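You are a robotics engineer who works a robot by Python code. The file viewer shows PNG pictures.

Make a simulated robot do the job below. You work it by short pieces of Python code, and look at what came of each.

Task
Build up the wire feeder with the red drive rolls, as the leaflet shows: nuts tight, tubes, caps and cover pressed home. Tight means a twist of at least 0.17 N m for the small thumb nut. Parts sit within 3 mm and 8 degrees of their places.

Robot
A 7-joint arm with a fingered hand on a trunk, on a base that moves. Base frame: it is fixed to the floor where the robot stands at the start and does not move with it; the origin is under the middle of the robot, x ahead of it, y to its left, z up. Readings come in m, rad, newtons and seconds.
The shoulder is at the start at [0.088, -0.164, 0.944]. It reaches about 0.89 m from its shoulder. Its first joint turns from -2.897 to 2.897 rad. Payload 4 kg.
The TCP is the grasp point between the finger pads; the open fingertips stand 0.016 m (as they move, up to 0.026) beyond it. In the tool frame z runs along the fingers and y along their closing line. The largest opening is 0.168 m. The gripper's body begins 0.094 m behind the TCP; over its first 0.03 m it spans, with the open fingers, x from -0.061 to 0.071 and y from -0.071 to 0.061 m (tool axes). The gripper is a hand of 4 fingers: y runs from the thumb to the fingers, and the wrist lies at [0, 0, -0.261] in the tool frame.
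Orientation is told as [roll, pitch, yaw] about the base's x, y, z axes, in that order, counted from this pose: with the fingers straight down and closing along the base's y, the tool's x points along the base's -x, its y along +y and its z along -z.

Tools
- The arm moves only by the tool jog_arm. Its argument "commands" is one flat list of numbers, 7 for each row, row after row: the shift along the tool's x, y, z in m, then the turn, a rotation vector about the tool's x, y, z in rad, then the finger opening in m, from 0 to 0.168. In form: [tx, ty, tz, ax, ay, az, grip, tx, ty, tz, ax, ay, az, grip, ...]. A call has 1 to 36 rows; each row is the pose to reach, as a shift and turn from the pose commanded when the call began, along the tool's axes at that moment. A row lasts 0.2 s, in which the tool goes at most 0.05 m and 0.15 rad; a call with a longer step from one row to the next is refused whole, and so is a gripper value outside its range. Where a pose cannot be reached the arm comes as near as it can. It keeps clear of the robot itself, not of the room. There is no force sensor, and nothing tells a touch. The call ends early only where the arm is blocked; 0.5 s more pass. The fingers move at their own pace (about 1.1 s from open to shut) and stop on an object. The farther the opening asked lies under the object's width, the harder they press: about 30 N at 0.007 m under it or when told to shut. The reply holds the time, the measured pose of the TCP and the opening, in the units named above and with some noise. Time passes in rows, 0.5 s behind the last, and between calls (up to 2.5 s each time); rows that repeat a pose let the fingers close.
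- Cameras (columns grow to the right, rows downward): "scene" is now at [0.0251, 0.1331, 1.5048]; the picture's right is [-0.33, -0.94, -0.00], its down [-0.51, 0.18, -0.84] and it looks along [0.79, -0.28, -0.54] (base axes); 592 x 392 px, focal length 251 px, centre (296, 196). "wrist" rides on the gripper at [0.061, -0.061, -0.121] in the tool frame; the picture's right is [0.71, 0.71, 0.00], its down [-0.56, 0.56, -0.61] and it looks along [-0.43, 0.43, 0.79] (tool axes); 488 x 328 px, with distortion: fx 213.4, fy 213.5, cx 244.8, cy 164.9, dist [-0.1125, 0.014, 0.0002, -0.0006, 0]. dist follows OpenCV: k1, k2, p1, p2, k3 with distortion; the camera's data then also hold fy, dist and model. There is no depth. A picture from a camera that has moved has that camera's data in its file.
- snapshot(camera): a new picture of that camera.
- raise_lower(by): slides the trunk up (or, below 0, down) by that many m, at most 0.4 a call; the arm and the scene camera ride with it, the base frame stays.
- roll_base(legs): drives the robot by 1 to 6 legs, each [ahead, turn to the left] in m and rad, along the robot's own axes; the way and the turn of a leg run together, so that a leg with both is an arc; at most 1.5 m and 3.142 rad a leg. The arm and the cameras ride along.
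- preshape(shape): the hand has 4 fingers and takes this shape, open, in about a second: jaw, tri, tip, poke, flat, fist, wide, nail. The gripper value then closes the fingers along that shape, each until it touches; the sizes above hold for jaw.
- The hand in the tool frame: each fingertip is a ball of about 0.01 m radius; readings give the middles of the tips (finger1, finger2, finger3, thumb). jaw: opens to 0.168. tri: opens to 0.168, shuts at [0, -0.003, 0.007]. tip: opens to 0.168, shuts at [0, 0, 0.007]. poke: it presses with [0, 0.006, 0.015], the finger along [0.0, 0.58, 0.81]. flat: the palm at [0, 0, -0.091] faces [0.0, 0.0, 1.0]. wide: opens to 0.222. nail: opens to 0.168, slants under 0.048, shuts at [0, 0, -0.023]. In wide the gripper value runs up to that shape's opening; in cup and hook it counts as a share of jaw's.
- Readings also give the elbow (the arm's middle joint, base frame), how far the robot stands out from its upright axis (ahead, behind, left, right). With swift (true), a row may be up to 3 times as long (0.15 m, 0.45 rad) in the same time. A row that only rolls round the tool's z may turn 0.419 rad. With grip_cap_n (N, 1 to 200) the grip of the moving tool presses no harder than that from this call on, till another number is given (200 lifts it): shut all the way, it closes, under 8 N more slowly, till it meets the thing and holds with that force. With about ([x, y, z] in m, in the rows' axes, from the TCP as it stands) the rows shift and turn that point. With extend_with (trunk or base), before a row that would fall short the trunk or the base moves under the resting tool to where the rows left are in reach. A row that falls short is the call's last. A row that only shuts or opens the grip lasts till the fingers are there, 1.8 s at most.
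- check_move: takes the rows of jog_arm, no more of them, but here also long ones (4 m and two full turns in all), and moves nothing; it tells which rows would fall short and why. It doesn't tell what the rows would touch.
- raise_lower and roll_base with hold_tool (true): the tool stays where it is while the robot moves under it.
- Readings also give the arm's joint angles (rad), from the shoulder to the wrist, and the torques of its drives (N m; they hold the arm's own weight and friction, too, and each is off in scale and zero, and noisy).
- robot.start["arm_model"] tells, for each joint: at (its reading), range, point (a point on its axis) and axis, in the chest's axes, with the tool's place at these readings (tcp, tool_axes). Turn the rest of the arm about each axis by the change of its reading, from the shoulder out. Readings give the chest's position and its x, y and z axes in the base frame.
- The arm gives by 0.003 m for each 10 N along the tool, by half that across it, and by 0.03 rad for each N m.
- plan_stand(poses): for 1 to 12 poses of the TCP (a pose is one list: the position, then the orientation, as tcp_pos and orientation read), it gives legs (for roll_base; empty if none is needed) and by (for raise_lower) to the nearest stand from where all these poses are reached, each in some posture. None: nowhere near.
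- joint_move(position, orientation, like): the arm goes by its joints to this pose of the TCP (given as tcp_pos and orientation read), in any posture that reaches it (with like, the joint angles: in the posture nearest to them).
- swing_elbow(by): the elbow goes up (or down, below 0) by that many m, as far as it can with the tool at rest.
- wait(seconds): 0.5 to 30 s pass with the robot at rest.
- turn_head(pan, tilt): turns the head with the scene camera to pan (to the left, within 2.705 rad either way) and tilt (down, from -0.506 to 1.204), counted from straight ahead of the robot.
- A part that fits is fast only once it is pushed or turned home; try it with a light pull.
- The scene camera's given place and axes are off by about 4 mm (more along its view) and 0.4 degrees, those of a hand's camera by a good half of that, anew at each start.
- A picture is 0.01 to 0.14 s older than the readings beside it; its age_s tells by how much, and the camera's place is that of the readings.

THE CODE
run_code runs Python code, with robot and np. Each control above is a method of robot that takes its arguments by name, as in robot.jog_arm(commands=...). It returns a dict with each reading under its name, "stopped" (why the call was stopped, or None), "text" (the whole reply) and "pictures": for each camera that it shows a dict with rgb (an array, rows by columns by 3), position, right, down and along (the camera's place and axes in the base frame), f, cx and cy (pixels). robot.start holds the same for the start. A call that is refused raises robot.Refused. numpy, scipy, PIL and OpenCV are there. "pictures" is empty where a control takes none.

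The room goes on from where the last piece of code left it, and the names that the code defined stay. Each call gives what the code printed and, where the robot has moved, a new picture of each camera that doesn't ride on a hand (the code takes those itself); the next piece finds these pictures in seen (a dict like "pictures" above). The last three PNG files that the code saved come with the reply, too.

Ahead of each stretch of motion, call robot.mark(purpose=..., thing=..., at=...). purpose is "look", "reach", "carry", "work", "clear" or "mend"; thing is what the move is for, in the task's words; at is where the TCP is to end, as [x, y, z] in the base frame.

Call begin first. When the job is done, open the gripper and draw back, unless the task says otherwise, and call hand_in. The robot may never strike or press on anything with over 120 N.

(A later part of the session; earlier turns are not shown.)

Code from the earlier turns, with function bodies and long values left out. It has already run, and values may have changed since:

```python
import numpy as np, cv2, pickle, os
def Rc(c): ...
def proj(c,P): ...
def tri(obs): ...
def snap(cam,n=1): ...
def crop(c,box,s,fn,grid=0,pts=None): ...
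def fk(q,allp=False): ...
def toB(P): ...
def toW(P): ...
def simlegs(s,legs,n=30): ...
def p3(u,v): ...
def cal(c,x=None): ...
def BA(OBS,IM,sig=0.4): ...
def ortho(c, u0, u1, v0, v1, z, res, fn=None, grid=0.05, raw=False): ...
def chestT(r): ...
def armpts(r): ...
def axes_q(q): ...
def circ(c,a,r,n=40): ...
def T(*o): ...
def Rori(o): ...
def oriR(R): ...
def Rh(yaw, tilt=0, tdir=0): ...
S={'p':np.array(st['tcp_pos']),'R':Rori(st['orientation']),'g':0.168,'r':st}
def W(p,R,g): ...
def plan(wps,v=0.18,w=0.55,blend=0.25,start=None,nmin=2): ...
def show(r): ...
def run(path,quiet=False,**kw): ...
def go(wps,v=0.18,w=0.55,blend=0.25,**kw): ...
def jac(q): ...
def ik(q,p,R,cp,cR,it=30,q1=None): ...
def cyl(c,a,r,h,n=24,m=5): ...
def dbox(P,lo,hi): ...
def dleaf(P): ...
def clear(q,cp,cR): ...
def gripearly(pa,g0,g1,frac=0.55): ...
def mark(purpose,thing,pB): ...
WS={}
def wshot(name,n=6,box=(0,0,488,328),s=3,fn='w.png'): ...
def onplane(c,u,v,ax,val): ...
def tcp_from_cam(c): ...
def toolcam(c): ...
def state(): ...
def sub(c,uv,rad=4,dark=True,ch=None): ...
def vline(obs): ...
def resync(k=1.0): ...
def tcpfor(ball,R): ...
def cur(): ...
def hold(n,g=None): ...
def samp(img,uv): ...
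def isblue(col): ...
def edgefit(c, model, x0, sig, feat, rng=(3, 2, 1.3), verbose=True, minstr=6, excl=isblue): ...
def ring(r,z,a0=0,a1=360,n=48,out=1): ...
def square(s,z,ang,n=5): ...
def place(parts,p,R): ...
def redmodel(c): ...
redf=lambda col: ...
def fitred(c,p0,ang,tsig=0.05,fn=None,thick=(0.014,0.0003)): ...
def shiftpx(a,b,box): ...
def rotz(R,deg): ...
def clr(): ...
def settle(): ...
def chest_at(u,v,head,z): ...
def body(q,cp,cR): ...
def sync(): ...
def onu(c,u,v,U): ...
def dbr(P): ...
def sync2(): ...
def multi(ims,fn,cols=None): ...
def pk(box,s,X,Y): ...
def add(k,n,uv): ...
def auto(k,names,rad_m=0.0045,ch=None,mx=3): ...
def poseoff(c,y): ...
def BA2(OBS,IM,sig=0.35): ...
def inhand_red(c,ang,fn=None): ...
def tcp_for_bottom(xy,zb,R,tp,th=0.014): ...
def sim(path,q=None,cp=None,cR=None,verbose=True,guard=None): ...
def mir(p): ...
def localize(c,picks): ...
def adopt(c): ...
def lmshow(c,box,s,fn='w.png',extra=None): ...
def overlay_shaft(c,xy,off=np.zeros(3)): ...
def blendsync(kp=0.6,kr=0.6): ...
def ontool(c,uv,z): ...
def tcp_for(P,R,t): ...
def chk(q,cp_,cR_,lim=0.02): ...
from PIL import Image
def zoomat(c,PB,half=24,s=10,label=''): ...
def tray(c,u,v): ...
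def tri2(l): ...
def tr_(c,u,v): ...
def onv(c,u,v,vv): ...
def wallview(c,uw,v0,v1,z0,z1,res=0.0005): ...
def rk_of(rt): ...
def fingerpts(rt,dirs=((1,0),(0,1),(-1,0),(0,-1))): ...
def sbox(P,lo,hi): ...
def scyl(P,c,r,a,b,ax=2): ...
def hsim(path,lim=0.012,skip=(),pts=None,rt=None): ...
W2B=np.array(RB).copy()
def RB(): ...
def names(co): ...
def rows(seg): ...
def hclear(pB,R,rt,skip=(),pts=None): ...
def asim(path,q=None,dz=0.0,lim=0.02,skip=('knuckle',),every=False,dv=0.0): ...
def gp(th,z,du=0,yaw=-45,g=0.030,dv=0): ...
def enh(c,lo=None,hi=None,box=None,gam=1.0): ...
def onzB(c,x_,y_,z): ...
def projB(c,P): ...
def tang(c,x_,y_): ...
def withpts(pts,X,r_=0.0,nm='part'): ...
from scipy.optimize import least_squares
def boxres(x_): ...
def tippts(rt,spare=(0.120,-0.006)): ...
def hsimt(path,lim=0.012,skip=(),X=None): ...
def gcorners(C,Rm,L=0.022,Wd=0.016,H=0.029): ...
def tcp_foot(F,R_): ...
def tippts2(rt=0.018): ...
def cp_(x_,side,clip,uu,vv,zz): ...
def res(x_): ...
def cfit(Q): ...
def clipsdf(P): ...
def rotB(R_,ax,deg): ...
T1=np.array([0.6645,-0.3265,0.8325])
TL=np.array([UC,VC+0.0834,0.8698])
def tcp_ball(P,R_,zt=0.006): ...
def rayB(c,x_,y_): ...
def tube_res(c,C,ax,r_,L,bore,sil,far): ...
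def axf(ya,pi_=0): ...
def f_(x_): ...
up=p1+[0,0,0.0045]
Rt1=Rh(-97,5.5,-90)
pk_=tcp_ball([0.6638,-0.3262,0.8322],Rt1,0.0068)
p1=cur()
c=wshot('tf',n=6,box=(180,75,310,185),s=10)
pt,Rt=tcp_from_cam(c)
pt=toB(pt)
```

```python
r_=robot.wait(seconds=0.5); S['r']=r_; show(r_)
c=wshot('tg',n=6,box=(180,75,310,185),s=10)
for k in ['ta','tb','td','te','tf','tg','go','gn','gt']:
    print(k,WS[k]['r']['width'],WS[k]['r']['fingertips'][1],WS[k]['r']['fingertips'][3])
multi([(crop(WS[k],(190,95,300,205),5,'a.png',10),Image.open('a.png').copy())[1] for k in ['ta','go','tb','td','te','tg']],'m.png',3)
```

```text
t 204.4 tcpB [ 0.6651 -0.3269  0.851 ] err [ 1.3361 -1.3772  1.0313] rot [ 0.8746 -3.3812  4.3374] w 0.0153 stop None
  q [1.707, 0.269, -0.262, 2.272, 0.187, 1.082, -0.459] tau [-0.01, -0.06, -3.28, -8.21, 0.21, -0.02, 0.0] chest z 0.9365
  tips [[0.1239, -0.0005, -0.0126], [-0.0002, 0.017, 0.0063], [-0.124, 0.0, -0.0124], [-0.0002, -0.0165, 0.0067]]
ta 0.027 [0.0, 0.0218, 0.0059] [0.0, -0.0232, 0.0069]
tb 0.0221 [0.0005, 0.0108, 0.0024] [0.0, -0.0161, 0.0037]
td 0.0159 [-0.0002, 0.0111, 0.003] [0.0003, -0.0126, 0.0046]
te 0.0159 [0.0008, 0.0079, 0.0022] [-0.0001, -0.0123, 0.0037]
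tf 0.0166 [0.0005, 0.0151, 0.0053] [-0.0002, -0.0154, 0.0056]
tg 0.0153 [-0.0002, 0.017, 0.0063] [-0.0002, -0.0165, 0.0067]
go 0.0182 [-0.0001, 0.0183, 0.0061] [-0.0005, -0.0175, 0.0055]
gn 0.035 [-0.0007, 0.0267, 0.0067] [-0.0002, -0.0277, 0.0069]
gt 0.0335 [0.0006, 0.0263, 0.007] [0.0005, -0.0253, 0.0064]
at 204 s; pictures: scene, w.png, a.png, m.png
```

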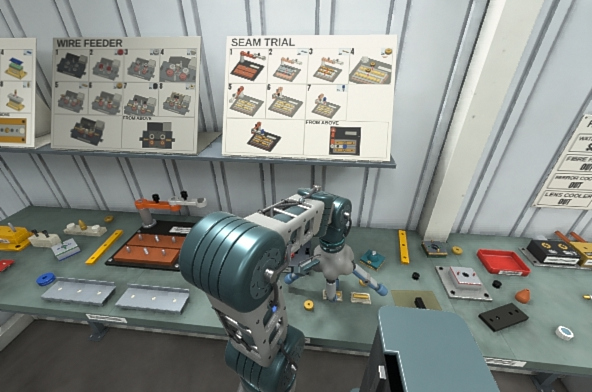

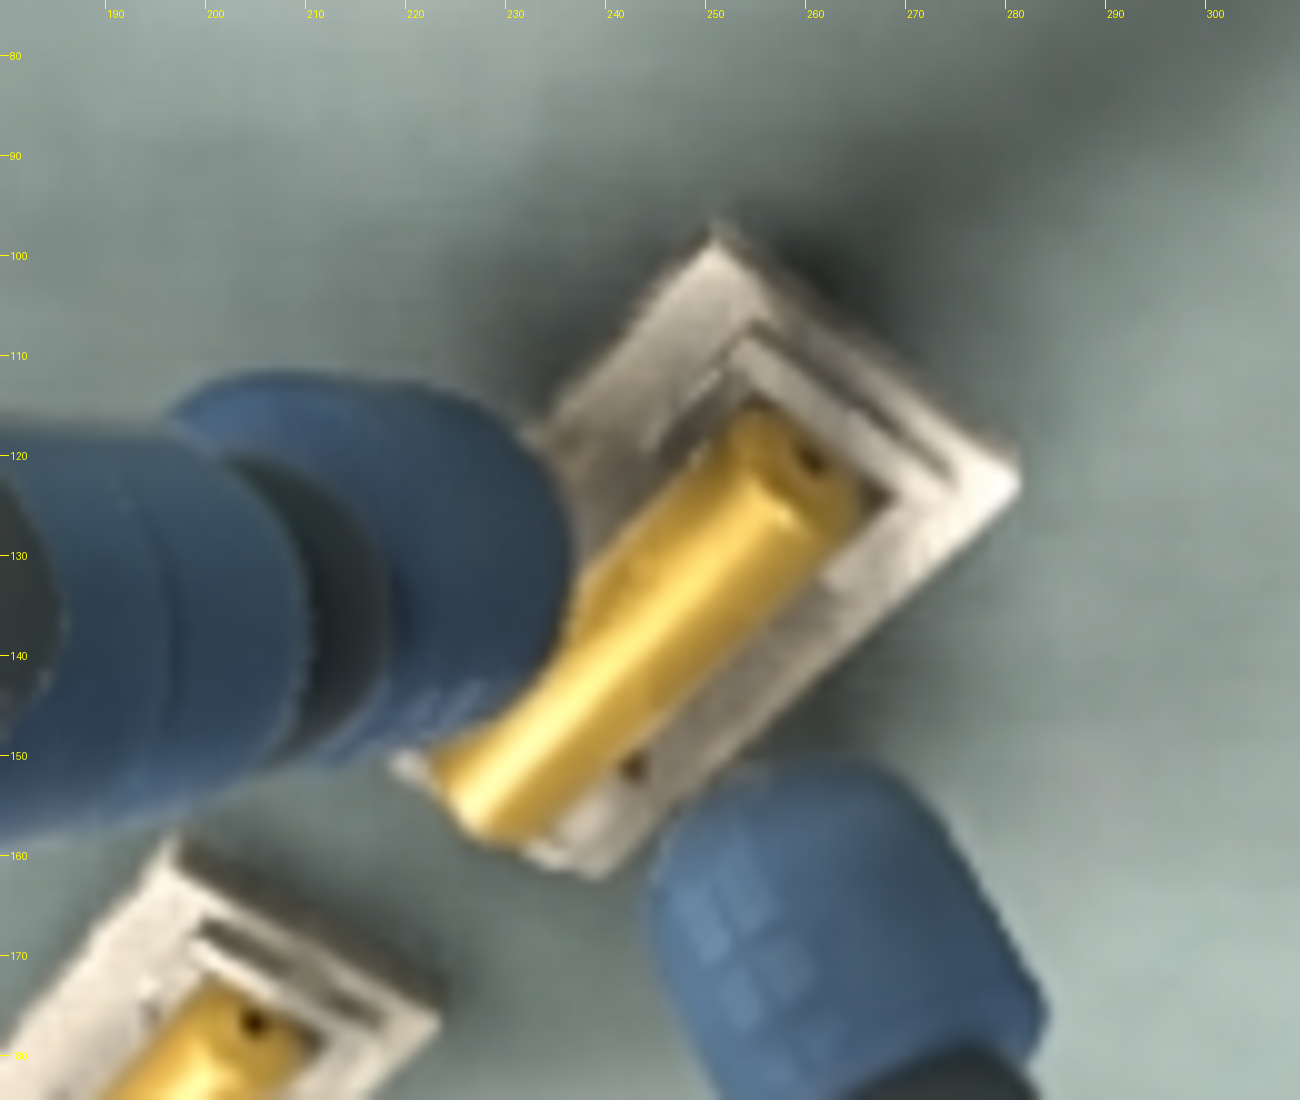

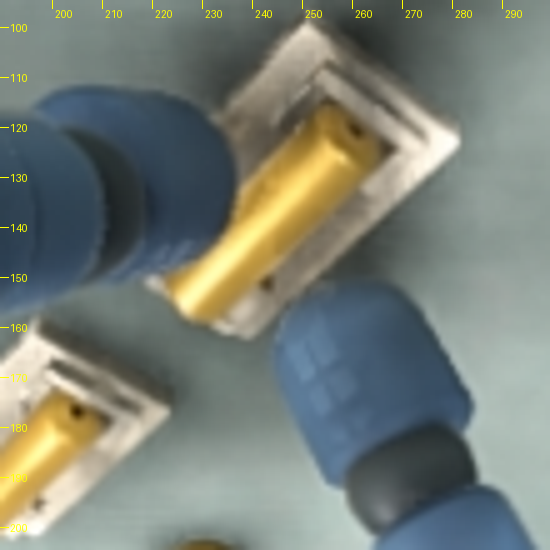

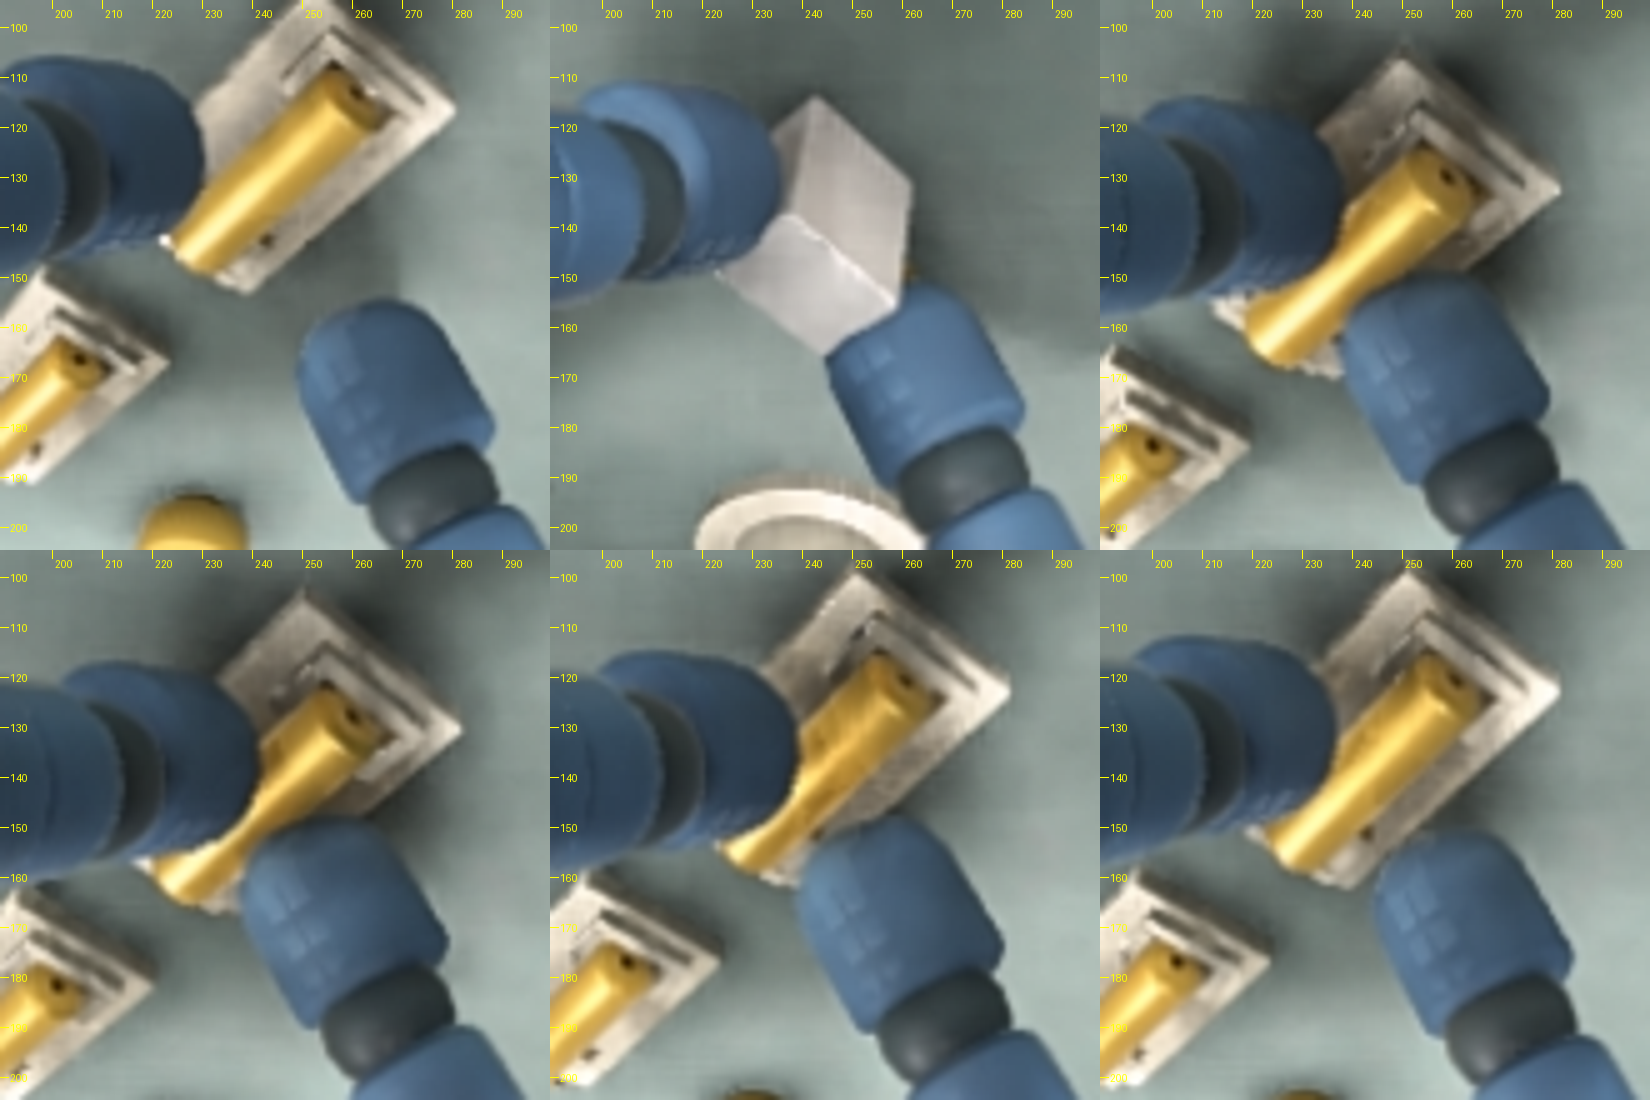

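```python
c=WS['tg']
def f_(x_):
    return tube_res(c,np.r_[x_[:2],0.832],axf(x_[2]),0.0056,0.04,(260.7,120.5),[(251,119),(239,131.5),(262.5,129),(248,142.5),(235,154.5)],[(226,157),(229,159)])
s_=least_squares(f_,[0.664,-0.3265,0],x_scale=[.001,.001,.02]); print(s_.x,s_.fun.round(1))
pt,Rt=tcp_from_cam(c); pt=toB(pt)
mid=pt+W2B@Rt@np.array([0,0.0002,0.0065]); print('ball mid',mid)
d=np.r_[s_.x[:2]-mid[:2],0.8305-mid[2]]; print(d)
p1=cur()+d
run([W(cur()+[d[0],d[1],-0.002],Rt1,0.016),W(p1+[0,0,0.007],Rt1,0.016),W(p1+[0,0,0.003],Rt1,0.016),W(p1,Rt1,0.016)])
c=wshot('th',n=6,box=(180,75,310,185),s=10)
pt,Rt=tcp_from_cam(c); pt=toB(pt); print(pt,cur())
for tp in c['r']['fingertips']: print(pt+W2B@Rt@np.array(tp))
```

```text
[ 0.6629 -0.3254 -0.0278] [ 0.  -0.1 -0.2 -0.5 -0.4 -0.3 -0.4  0.4  0.3]
ball mid [ 0.6634 -0.3267  0.8437]
[-0.0005  0.0013 -0.0132]
t 205.5 tcpB [ 0.6627 -0.3252  0.8399] err [-0.5773 -1.002   3.1498] rot [-2.7108 -7.9574  2.8222] w 0.0162 stop None
  q [1.705, 0.276, -0.251, 2.302, 0.171, 1.037, -0.445] tau [0.26, 0.46, -1.88, -4.49, 0.17, 0.15, 0.01] chest z 0.9368
  tips [[0.1239, -0.0005, -0.0126], [0.0011, 0.016, 0.0065], [-0.124, 0.0, -0.0124], [-0.0001, -0.0173, 0.0068]]
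[ 0.6642 -0.3268  0.839 ] [ 0.6633 -0.3242  0.8368]
[ 0.6783 -0.2031  0.8393]
[ 0.6803 -0.3283  0.8327]
[ 0.6493 -0.4481  0.8635]
[ 0.6471 -0.3256  0.8319]
at 205 s; pictures: scene, w.png
```

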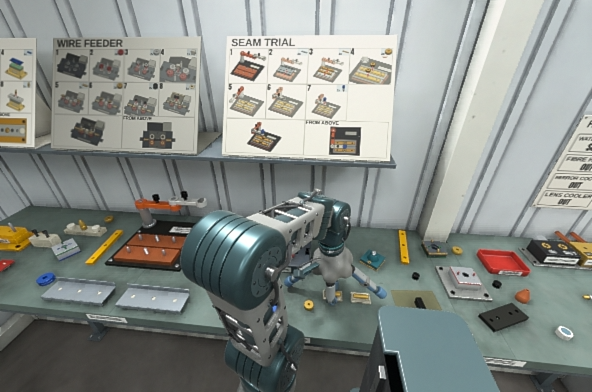

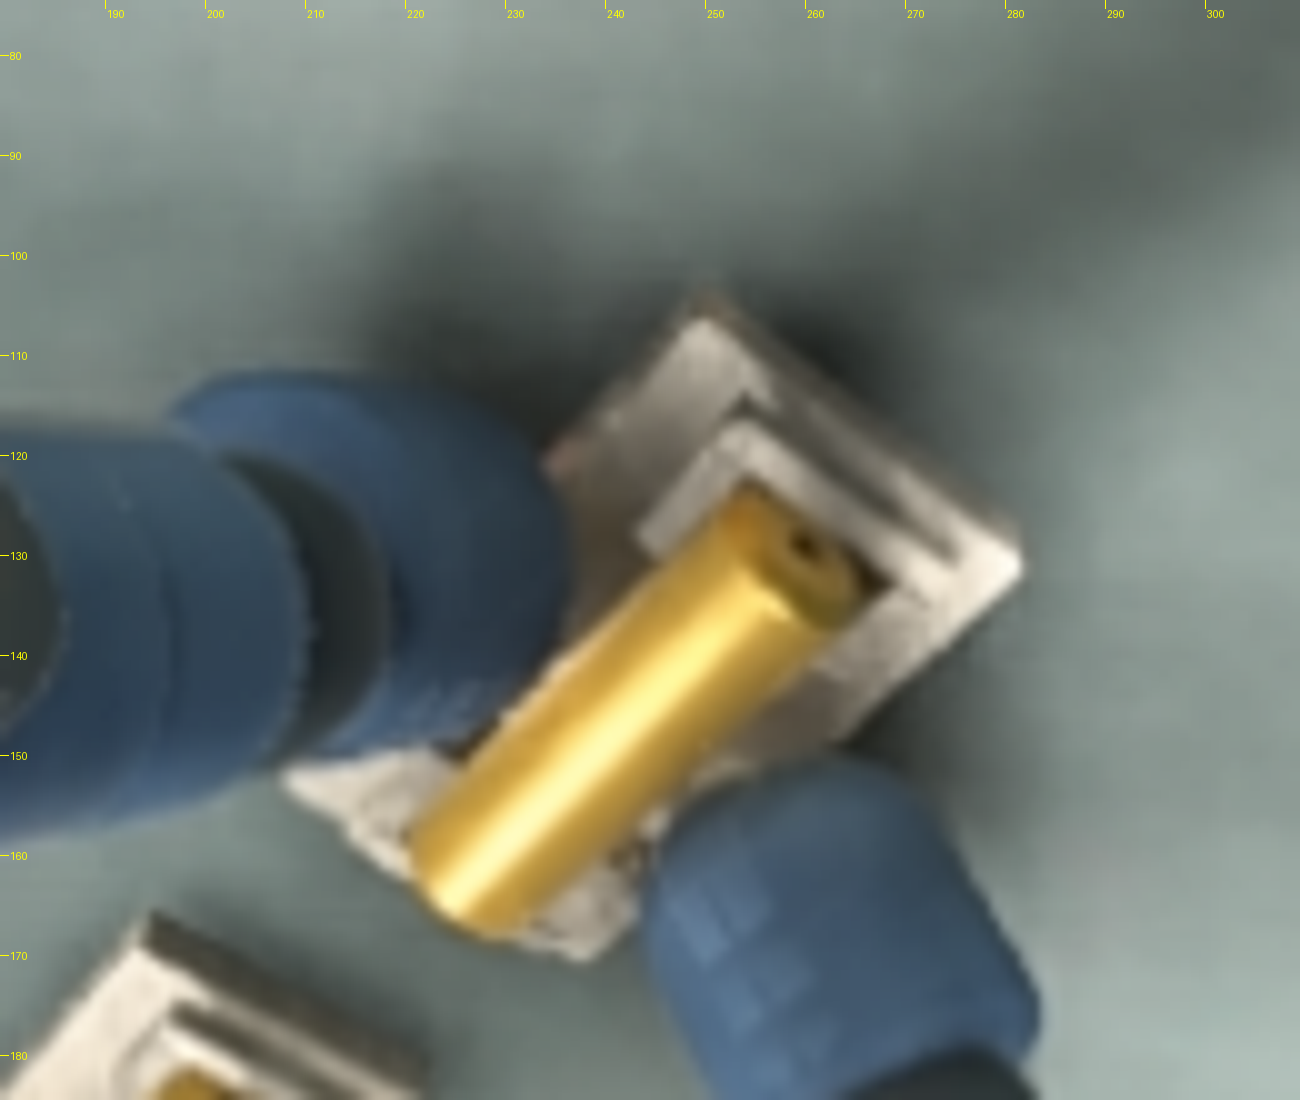

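```python
p1=cur()
run([W(p1,Rt1,0.0),W(p1,Rt1,0.0)],grip_cap_n=12)
mark('carry','brass tube',tcp_ball(TL,rotB(Rt1,(0,1,0),-11)))
run([W(p1+[0,0,z],Rt1,0.0) for z in (0.002,0.005,0.011,0.02)])
c=wshot('ti',n=6,box=(180,75,310,185),s=10)
pt,Rt=tcp_from_cam(c); pt=toB(pt); print(pt,cur())
```

```text
t 206.4 tcpB [ 0.6613 -0.3247  0.8419] err [-2.0294 -0.5209  5.1498] rot [-0.506   1.8024 -2.1368] w 0.0091 stop None
  q [1.703, 0.276, -0.253, 2.299, 0.18, 1.051, -0.449] tau [-1.37, -0.89, -1.3, -5.75, -0.44, -1.09, 0.05] chest z 0.937
  tips [[0.1238, 0.0003, -0.0121], [-0.0001, 0.019, 0.0073], [-0.124, 0.0, -0.0124], [0.0, -0.0111, 0.0084]]
t 207.7 tcpB [ 0.6631 -0.3245  0.8589] err [-0.1818 -0.2446  2.1498] rot [-0.7515 -0.174   0.0542] w 0.0075 stop None
  q [1.698, 0.272, -0.272, 2.257, 0.199, 1.112, -0.466] tau [-0.3, -0.22, -2.99, -8.57, 0.3, 0.08, -0.06] chest z 0.9358
  tips [[0.101, 0.0, 0.0024], [-0.0005, 0.009, 0.0031], [-0.1008, -0.0003, 0.0032], [0.0001, -0.0041, 0.0055]]
[ 0.6636 -0.3245  0.8562] [ 0.6633 -0.3242  0.8568]
at 208 s; pictures: scene, w.png
```

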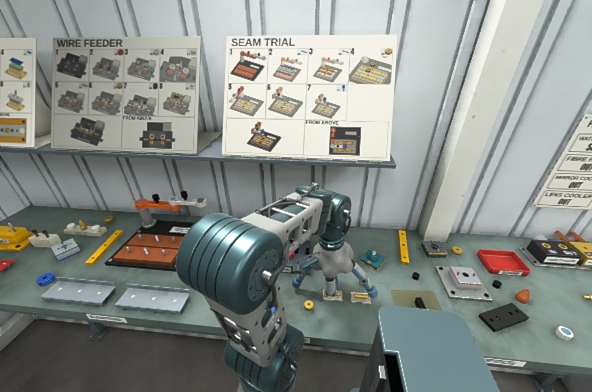

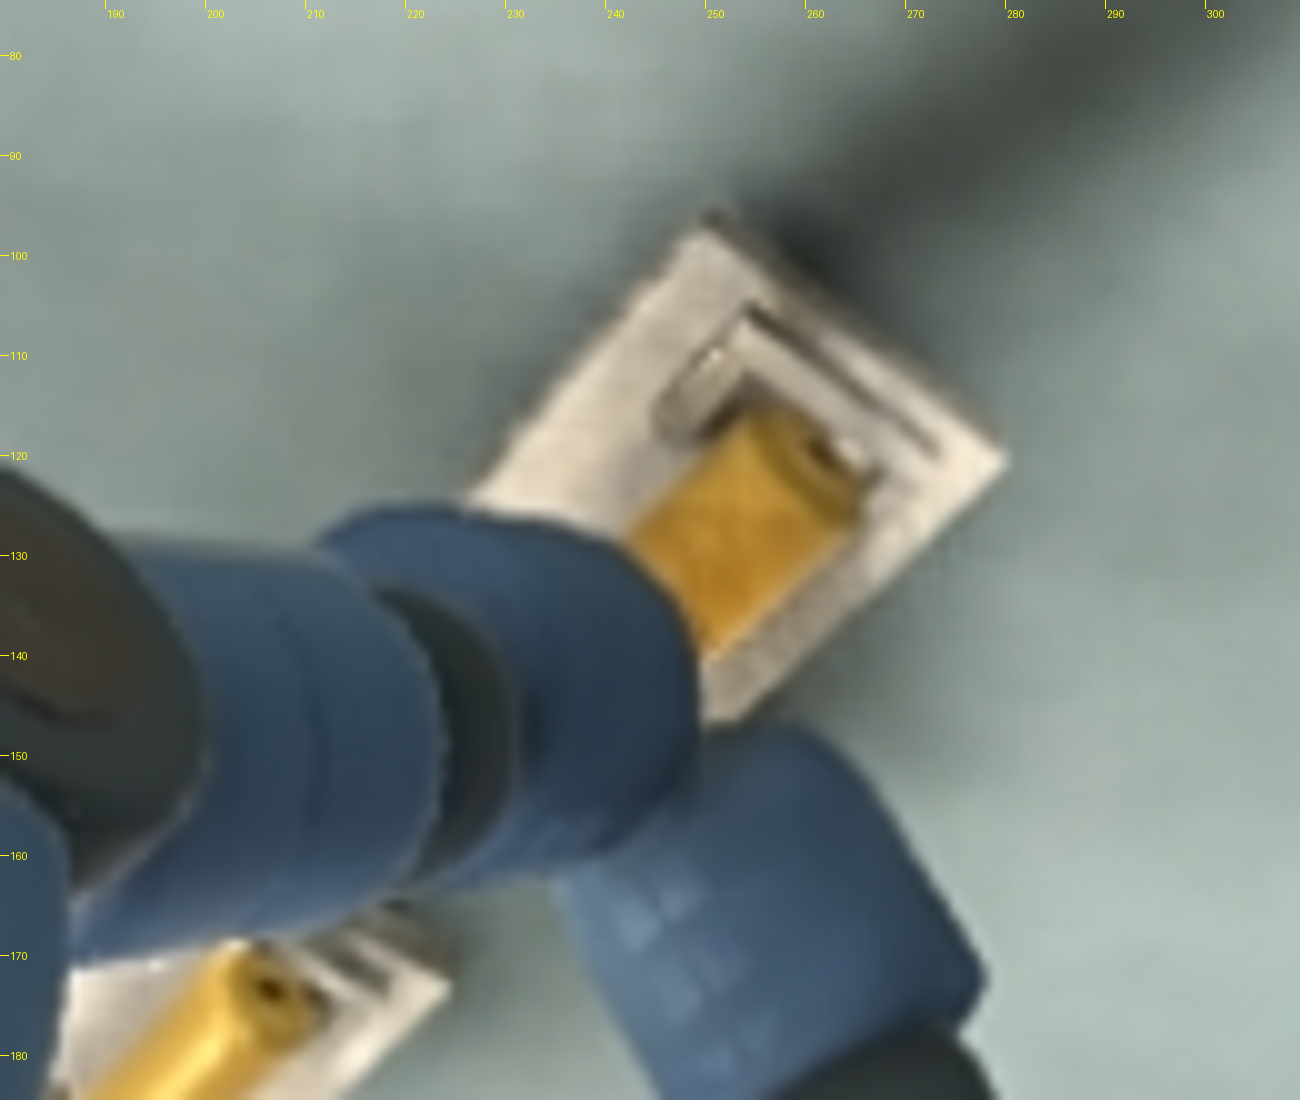

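```python
mark('mend','brass tube',np.array([0.6635,-0.3245,0.8392]))
p1=cur()
run([W(p1,Rt1,0.013)])
r_=robot.wait(seconds=0.5); S['r']=r_; show(r_)
c=wshot('tj',n=6,box=(180,75,310,185),s=10)
pt,Rt=tcp_from_cam(c); pt=toB(pt); print(pt,cur())
for tp in c['r']['fingertips']: print(pt+W2B@Rt@np.array(tp))
```

```text
t 208.3 tcpB [ 0.6631 -0.3245  0.8588] err [-0.1818 -0.2446  2.0498] rot [-0.7515 -0.174   0.0542] w 0.0122 stop None
  q [1.698, 0.272, -0.272, 2.255, 0.199, 1.112, -0.466] tau [-0.05, 0.03, -3.08, -8.32, 0.2, -0.03, -0.04] chest z 0.9358
  tips [[0.1241, 0.0001, -0.0125], [0.0, 0.0155, 0.0071], [-0.1244, 0.0, -0.0133], [-0.0003, -0.0168, 0.0072]]
t 208.8 tcpB [ 0.6631 -0.3245  0.8588] err [-0.1818 -0.2446  2.0498] rot [-0.7515 -0.174   0.0542] w 0.0126 stop None
  q [1.698, 0.272, -0.272, 2.255, 0.199, 1.112, -0.466] tau [-0.07, -0.01, -3.31, -8.35, 0.2, -0.04, -0.03] chest z 0.9358
  tips [[0.1241, 0.0001, -0.0125], [0.0, 0.0155, 0.0071], [-0.1244, 0.0, -0.0133], [-0.0003, -0.0168, 0.0072]]
[ 0.6635 -0.3246  0.8561] [ 0.6633 -0.3242  0.8568]
[ 0.6786 -0.2008  0.8568]
[ 0.6789 -0.3272  0.8492]
[ 0.6486 -0.4463  0.8811]
[ 0.6468 -0.3236  0.8488]
at 209 s; pictures: scene, w.png
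```

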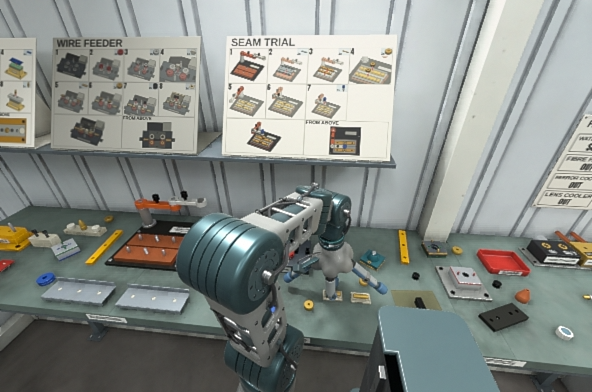

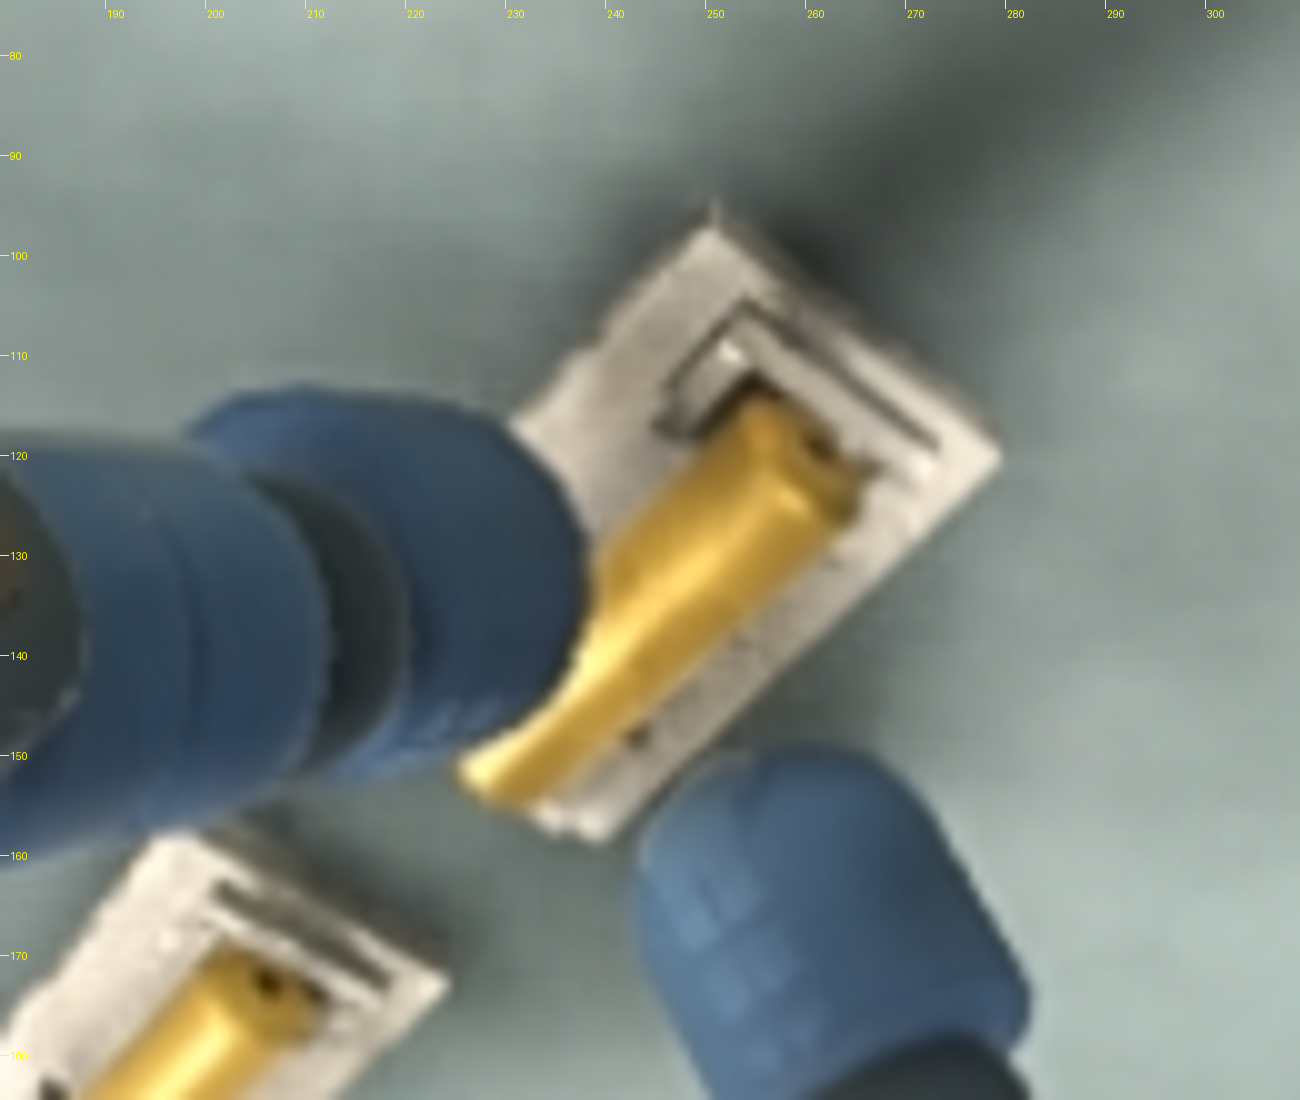

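```python
c=WS['tj']
def f_(x_):
    return tube_res(c,np.r_[x_[:2],0.832],axf(x_[2]),0.0056,0.04,(261.3,118.6),[(251,118),(240,129),(262.5,128),(248,140.5),(235,152)],[(227,153.5),(230,155.7)])
s_=least_squares(f_,[0.664,-0.3265,0],x_scale=[.001,.001,.02]); print(s_.x,s_.fun.round(1))
print('cradle',[onzB(c,*p_,0.825)[:2] for p_ in [(251,97),(280,120.3),(239.5,159)]])
pt,Rt=tcp_from_cam(c); pt=toB(pt)
mid=pt+W2B@Rt@np.array([0,-0.0003,0.007]); print('ball mid',mid)
d=np.r_[s_.x[:2]-mid[:2],0]; print(d)
p1=cur()+d; p1[2]=0.8395
run([W(p1+[0,0,0.013],Rt1,0.013),W(p1+[0,0,0.007],Rt1,0.013),W(p1+[0,0,0.003],Rt1,0.013),W(p1,Rt1,0.013)])
c=wshot('tk',n=6,box=(180,75,310,185),s=10)
pt,Rt=tcp_from_cam(c); pt=toB(pt); print(pt,cur())
for tp in c['r']['fingertips']: print(pt+W2B@Rt@np.array(tp))
```

```text
[ 0.6644 -0.3251 -0.0525] [ 0.2  0.  -0.  -0.4  0.  -0.2 -0.2  0.5  0.4]
cradle [array([ 0.6508, -0.2996]), array([ 0.6799, -0.3   ]), array([ 0.6802, -0.3519])]
ball mid [ 0.6632 -0.3253  0.8491]
[0.0012 0.0002 0.    ]
t 210.0 tcpB [ 0.6643 -0.3252  0.8413] err [-0.1592 -1.1698  1.8   ] rot [-0.7515 -0.174   0.0542] w 0.013 stop None
  q [1.698, 0.279, -0.246, 2.292, 0.178, 1.051, -0.447] tau [-0.05, 0.0, -2.8, -7.16, 0.09, -0.36, -0.03] chest z 0.9359
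  tips [[0.1241, 0.0001, -0.0125], [0.0, 0.0155, 0.0071], [-0.1244, 0.0, -0.0133], [-0.0003, -0.0168, 0.0072]]
[ 0.6646 -0.3247  0.8403] [ 0.6645 -0.324   0.8395]
[ 0.6799 -0.2009  0.8409]
[ 0.68   -0.3272  0.8334]
[ 0.6494 -0.4463  0.8654]
[ 0.6479 -0.3236  0.833 ]
at 210 s; pictures: scene, w.png
```

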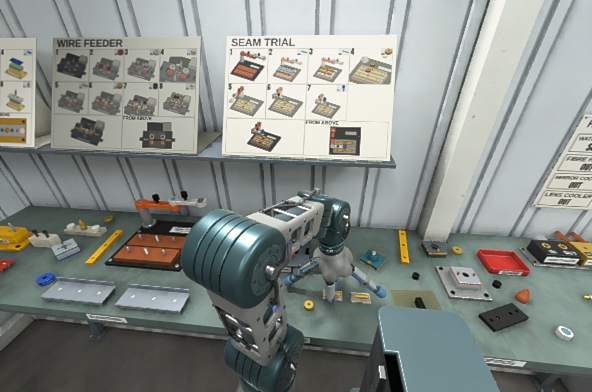

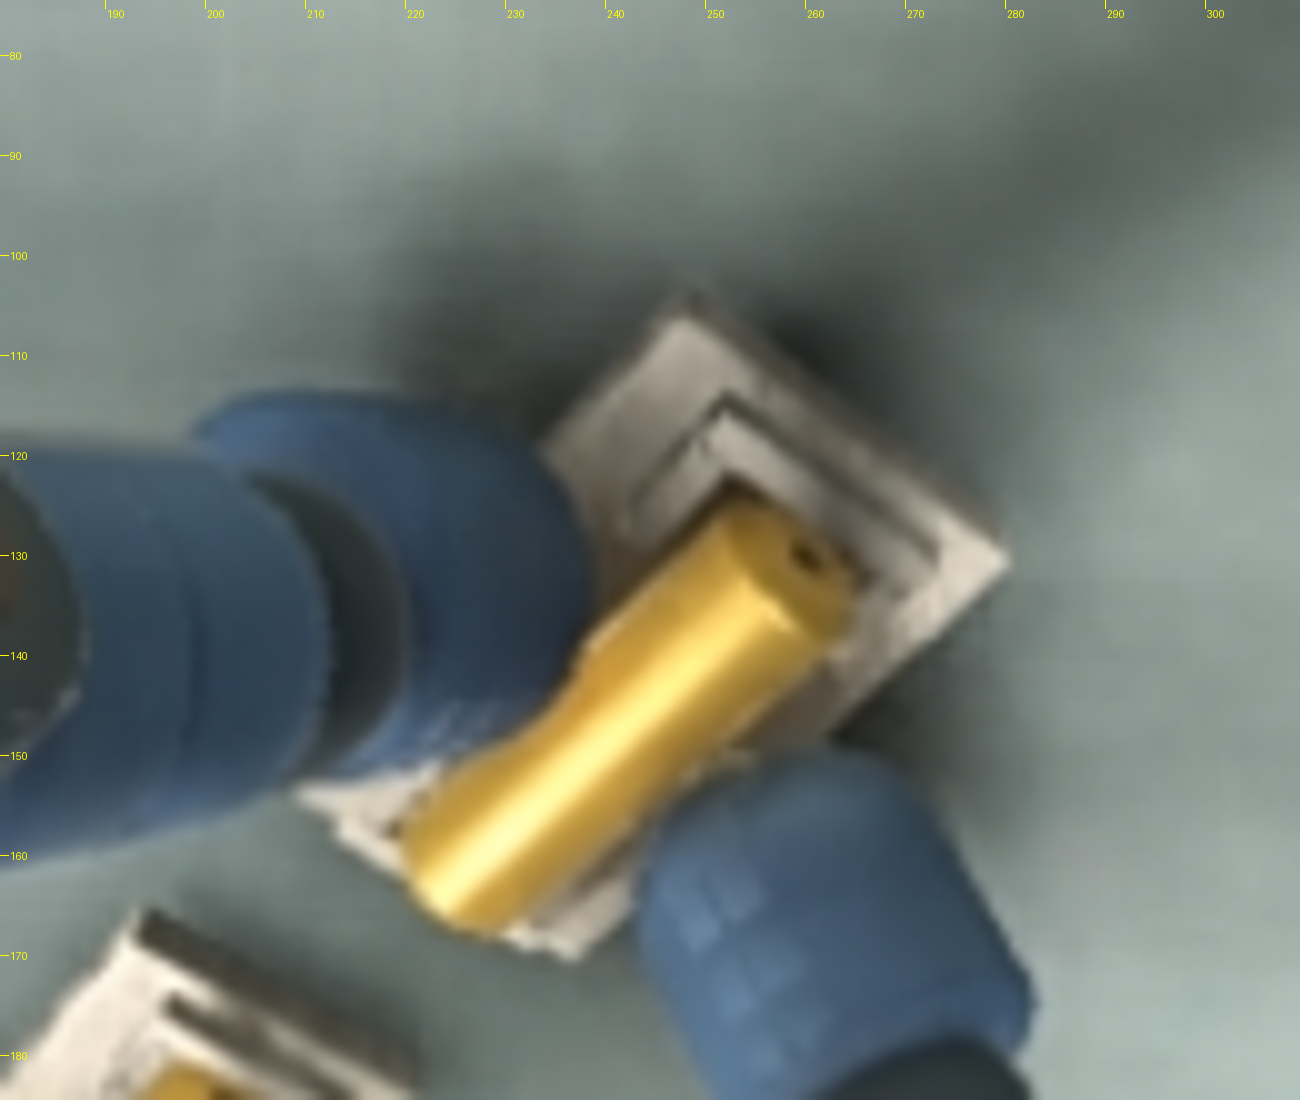

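```python
p1=cur()+[0,0,0.0003]
run([W(p1,Rt1,0.0),W(p1,Rt1,0.0)],grip_cap_n=8)
c=wshot('tl',n=4,box=(180,75,310,185),s=10)
pt,Rt=tcp_from_cam(c); pt=toB(pt); print(pt,cur())
for tp in c['r']['fingertips']: print(pt+W2B@Rt@np.array(tp))
```

```text
t 210.9 tcpB [ 0.6641 -0.3252  0.8415] err [-0.3577 -1.1454  1.7   ] rot [ 0.0006 -2.2724  3.244 ] w 0.0107 stop None
  q [1.698, 0.279, -0.246, 2.292, 0.178, 1.051, -0.449] tau [0.11, -0.1, -2.89, -7.62, 0.2, -0.21, 0.01] chest z 0.9358
  tips [[0.1188, -0.0002, -0.0067], [0.0, 0.0155, 0.0071], [-0.1179, 0.0, -0.0077], [0.0002, -0.0146, 0.0074]]
[ 0.6645 -0.3247  0.8404] [ 0.6645 -0.324   0.8398]
[ 0.6785 -0.2067  0.8357]
[ 0.6799 -0.3273  0.8335]
[ 0.6503 -0.4405  0.8593]
[ 0.65   -0.3235  0.8328]
at 211 s; pictures: scene, w.png
```

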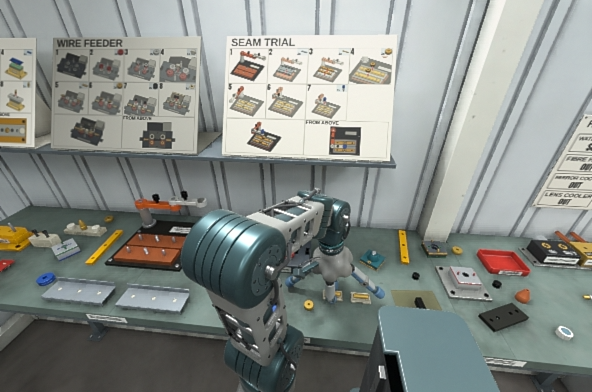

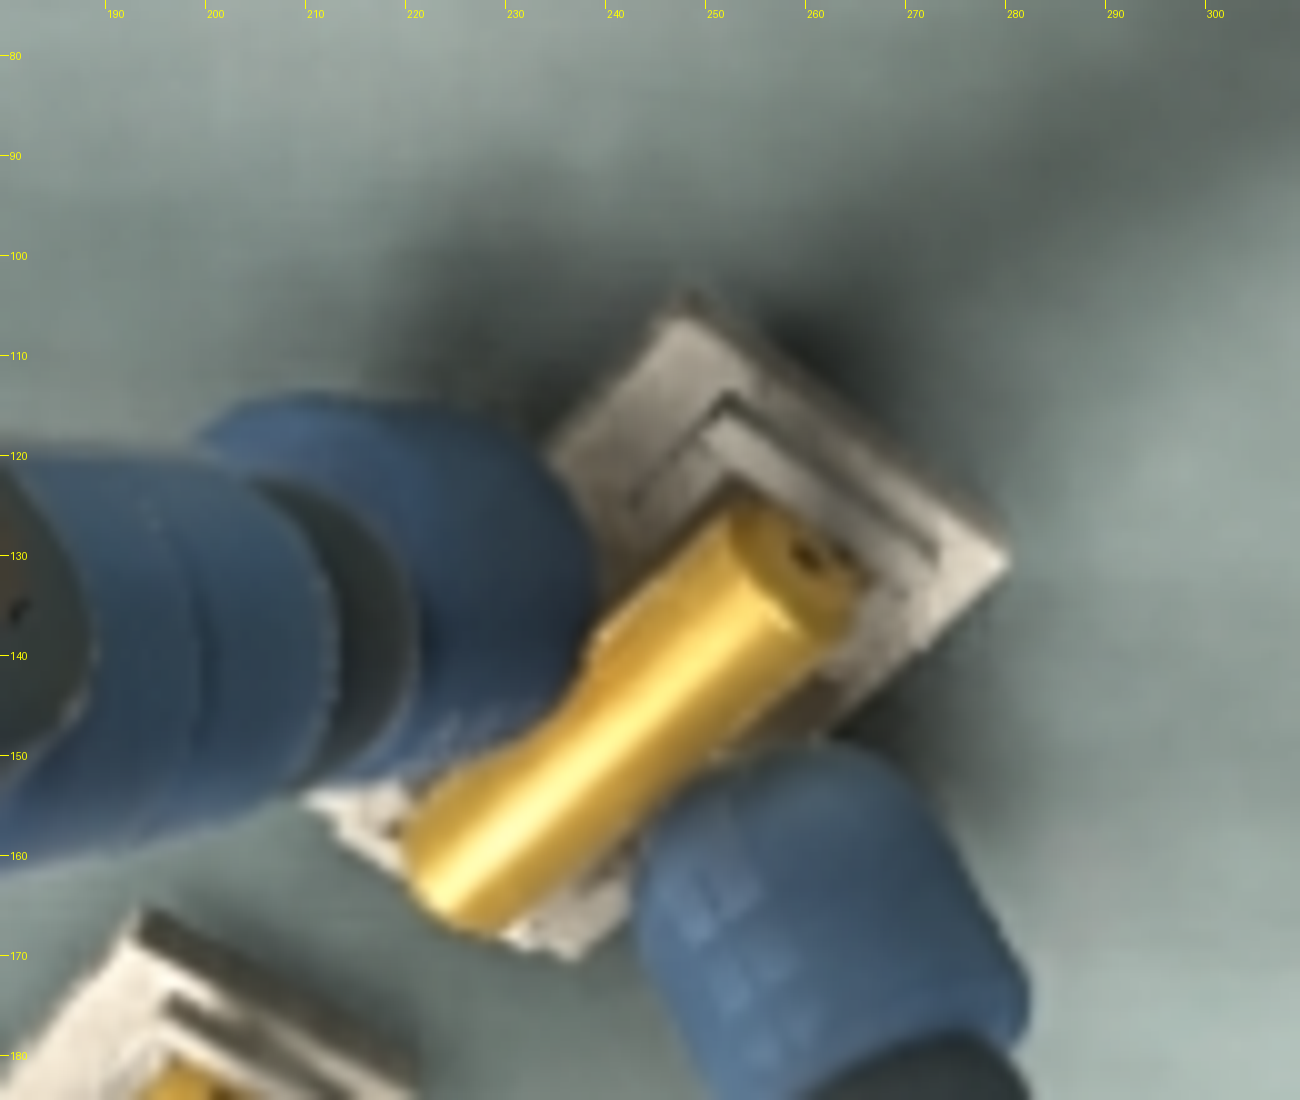

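```python
mark('carry','brass tube',tcp_ball(TL,rotB(Rt1,(0,1,0),-11)))
p1=cur()
run([W(p1+[0,0,z],Rt1,0.0) for z in (0.0006,0.0015,0.004,0.010,0.02)])
c=wshot('tm',n=6,box=(180,75,310,185),s=10)
```

```text
t 212.4 tcpB [ 0.6656 -0.325   0.8608] err [ 1.0807 -0.9194  1.    ] rot [-1.7439 -0.0541  3.0543] w 0.0026 stop None
  q [1.693, 0.276, -0.271, 2.241, 0.204, 1.122, -0.468] tau [-0.43, -0.29, -3.22, -8.73, 0.31, 0.05, -0.01] chest z 0.9358
  tips [[0.1163, 0.0003, -0.0066], [0.0002, 0.0084, 0.0058], [-0.1176, 0.0003, -0.0069], [0.0002, -0.0093, 0.0059]]
at 213 s; pictures: scene, w.png
```

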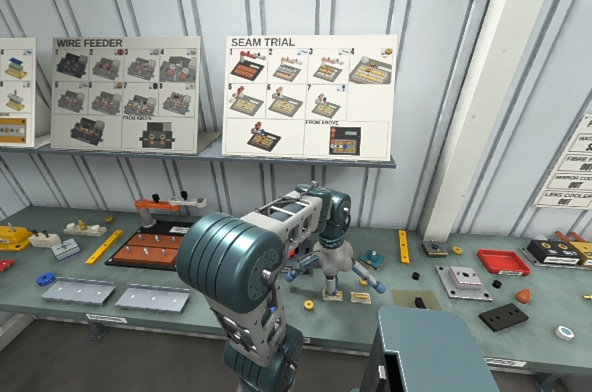

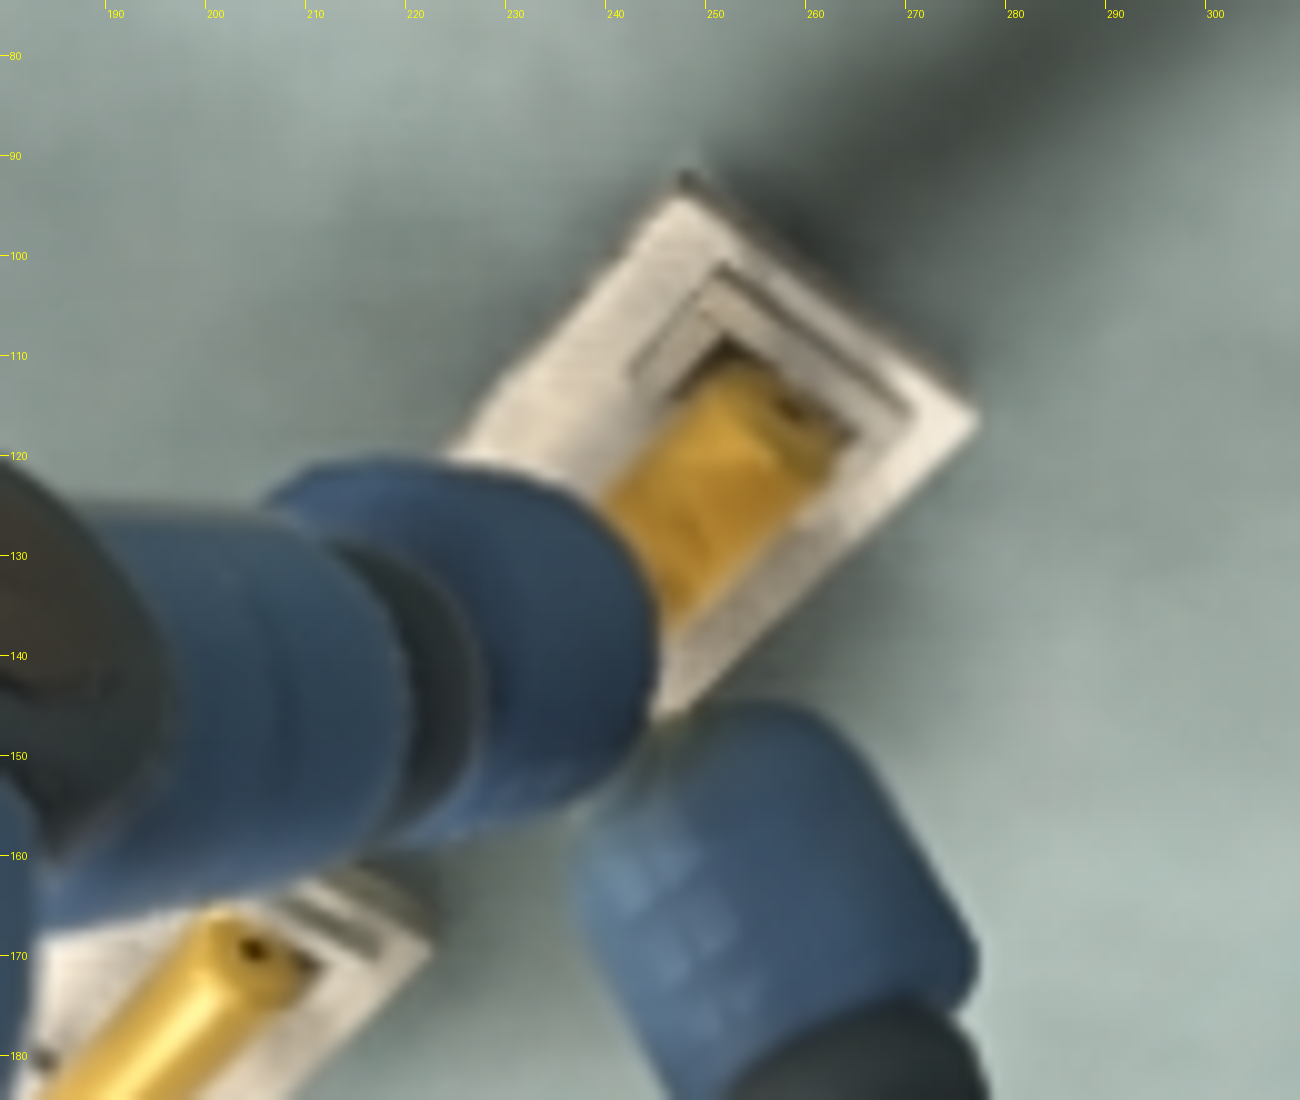

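```python
mark('mend','brass tube',np.array([0.6645,-0.324,0.8395]))
p2=cur()
run([W(p2,Rt1,0.013)])
Rt1=Rh(-97,4.8,-90)
p1=np.array([0.6645,-0.3243,0.8402])
run([W(p1+[0,0,0.013],Rt1,0.013),W(p1+[0,0,0.007],Rt1,0.013),W(p1+[0,0,0.003],Rt1,0.013),W(p1,Rt1,0.013)])
run([W(p1,Rt1,0.0)],grip_cap_n=8)
for i in range(3):
    r_=robot.wait(seconds=0.5); S['r']=r_; print(r_['clock'],r_['width'],r_['fingertips'],r_['joint torques'][3],r_['tcp_pos'][2])
c=wshot('tn',n=4,box=(180,75,310,185),s=10)
pt,Rt=tcp_from_cam(c); pt=toB(pt); print(pt,cur())
for tp in c['r']['fingertips']: print(pt+W2B@Rt@np.array(tp))
```

```text
t 213.4 tcpB [ 0.6654 -0.3249  0.8605] err [ 0.8821 -0.895   0.7   ] rot [ 1.2336 -0.4182  1.0539] w 0.0127 stop None
  q [1.693, 0.276, -0.269, 2.241, 0.204, 1.122, -0.468] tau [-0.07, -0.03, -3.23, -8.3, 0.2, -0.03, -0.05] chest z 0.9358
  tips [[0.1237, -0.0008, -0.0133], [0.0, 0.0154, 0.0073], [-0.1241, -0.0005, -0.0128], [0.0, -0.0161, 0.0065]]
t 214.4 tcpB [ 0.6647 -0.3249  0.8422] err [ 0.1857 -0.5549  2.    ] rot [-5.1509 -2.1425  0.1315] w 0.0127 stop None
  q [1.7, 0.288, -0.243, 2.286, 0.162, 1.056, -0.443] tau [-0.01, 0.14, -2.95, -7.62, -0.01, -0.24, -0.04] chest z 0.9359
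  tips [[0.1237, -0.0008, -0.0133], [0.0, 0.0154, 0.0073], [-0.1241, -0.0005, -0.0128], [0.0, -0.0161, 0.0065]]
t 215.5 tcpB [ 0.6647 -0.3249  0.8424] err [ 0.1857 -0.5549  2.2   ] rot [-3.5529  2.6742  2.7053] w 0.0106 stop None
  q [1.7, 0.288, -0.243, 2.286, 0.162, 1.058, -0.447] tau [0.27, 0.06, -3.21, -7.62, 0.14, -0.18, 0.03] chest z 0.9358
  tips [[0.1141, 0.0004, -0.0046], [0.0001, 0.015, 0.0074], [-0.1138, 0.0006, -0.0031], [0.0008, -0.0154, 0.0075]]
216.0 0.0106 [[0.1027, 0.0004, 0.0013], [0.0001, 0.015, 0.0074], [-0.1039, 0.0001, 0.0018], [0.0008, -0.0154, 0.0075]] -7.76 0.8424
216.5 0.0106 [[0.0975, 0.0004, 0.0049], [0.0001, 0.015, 0.0074], [-0.0998, -0.0002, 0.0035], [0.0008, -0.0154, 0.0075]] -7.94 0.8424
217.1 0.0106 [[0.0975, 0.0004, 0.0049], [0.0001, 0.015, 0.0074], [-0.0998, -0.0002, 0.0035], [0.0008, -0.0154, 0.0075]] -7.79 0.8424
[ 0.6636 -0.3247  0.8398] [ 0.6645 -0.3243  0.8402]
[ 0.6757 -0.2287  0.8265]
[ 0.6785 -0.327   0.8325]
[ 0.6514 -0.4237  0.8448]
[ 0.6484 -0.3227  0.8321]
at 217 s; pictures: scene, w.png
```

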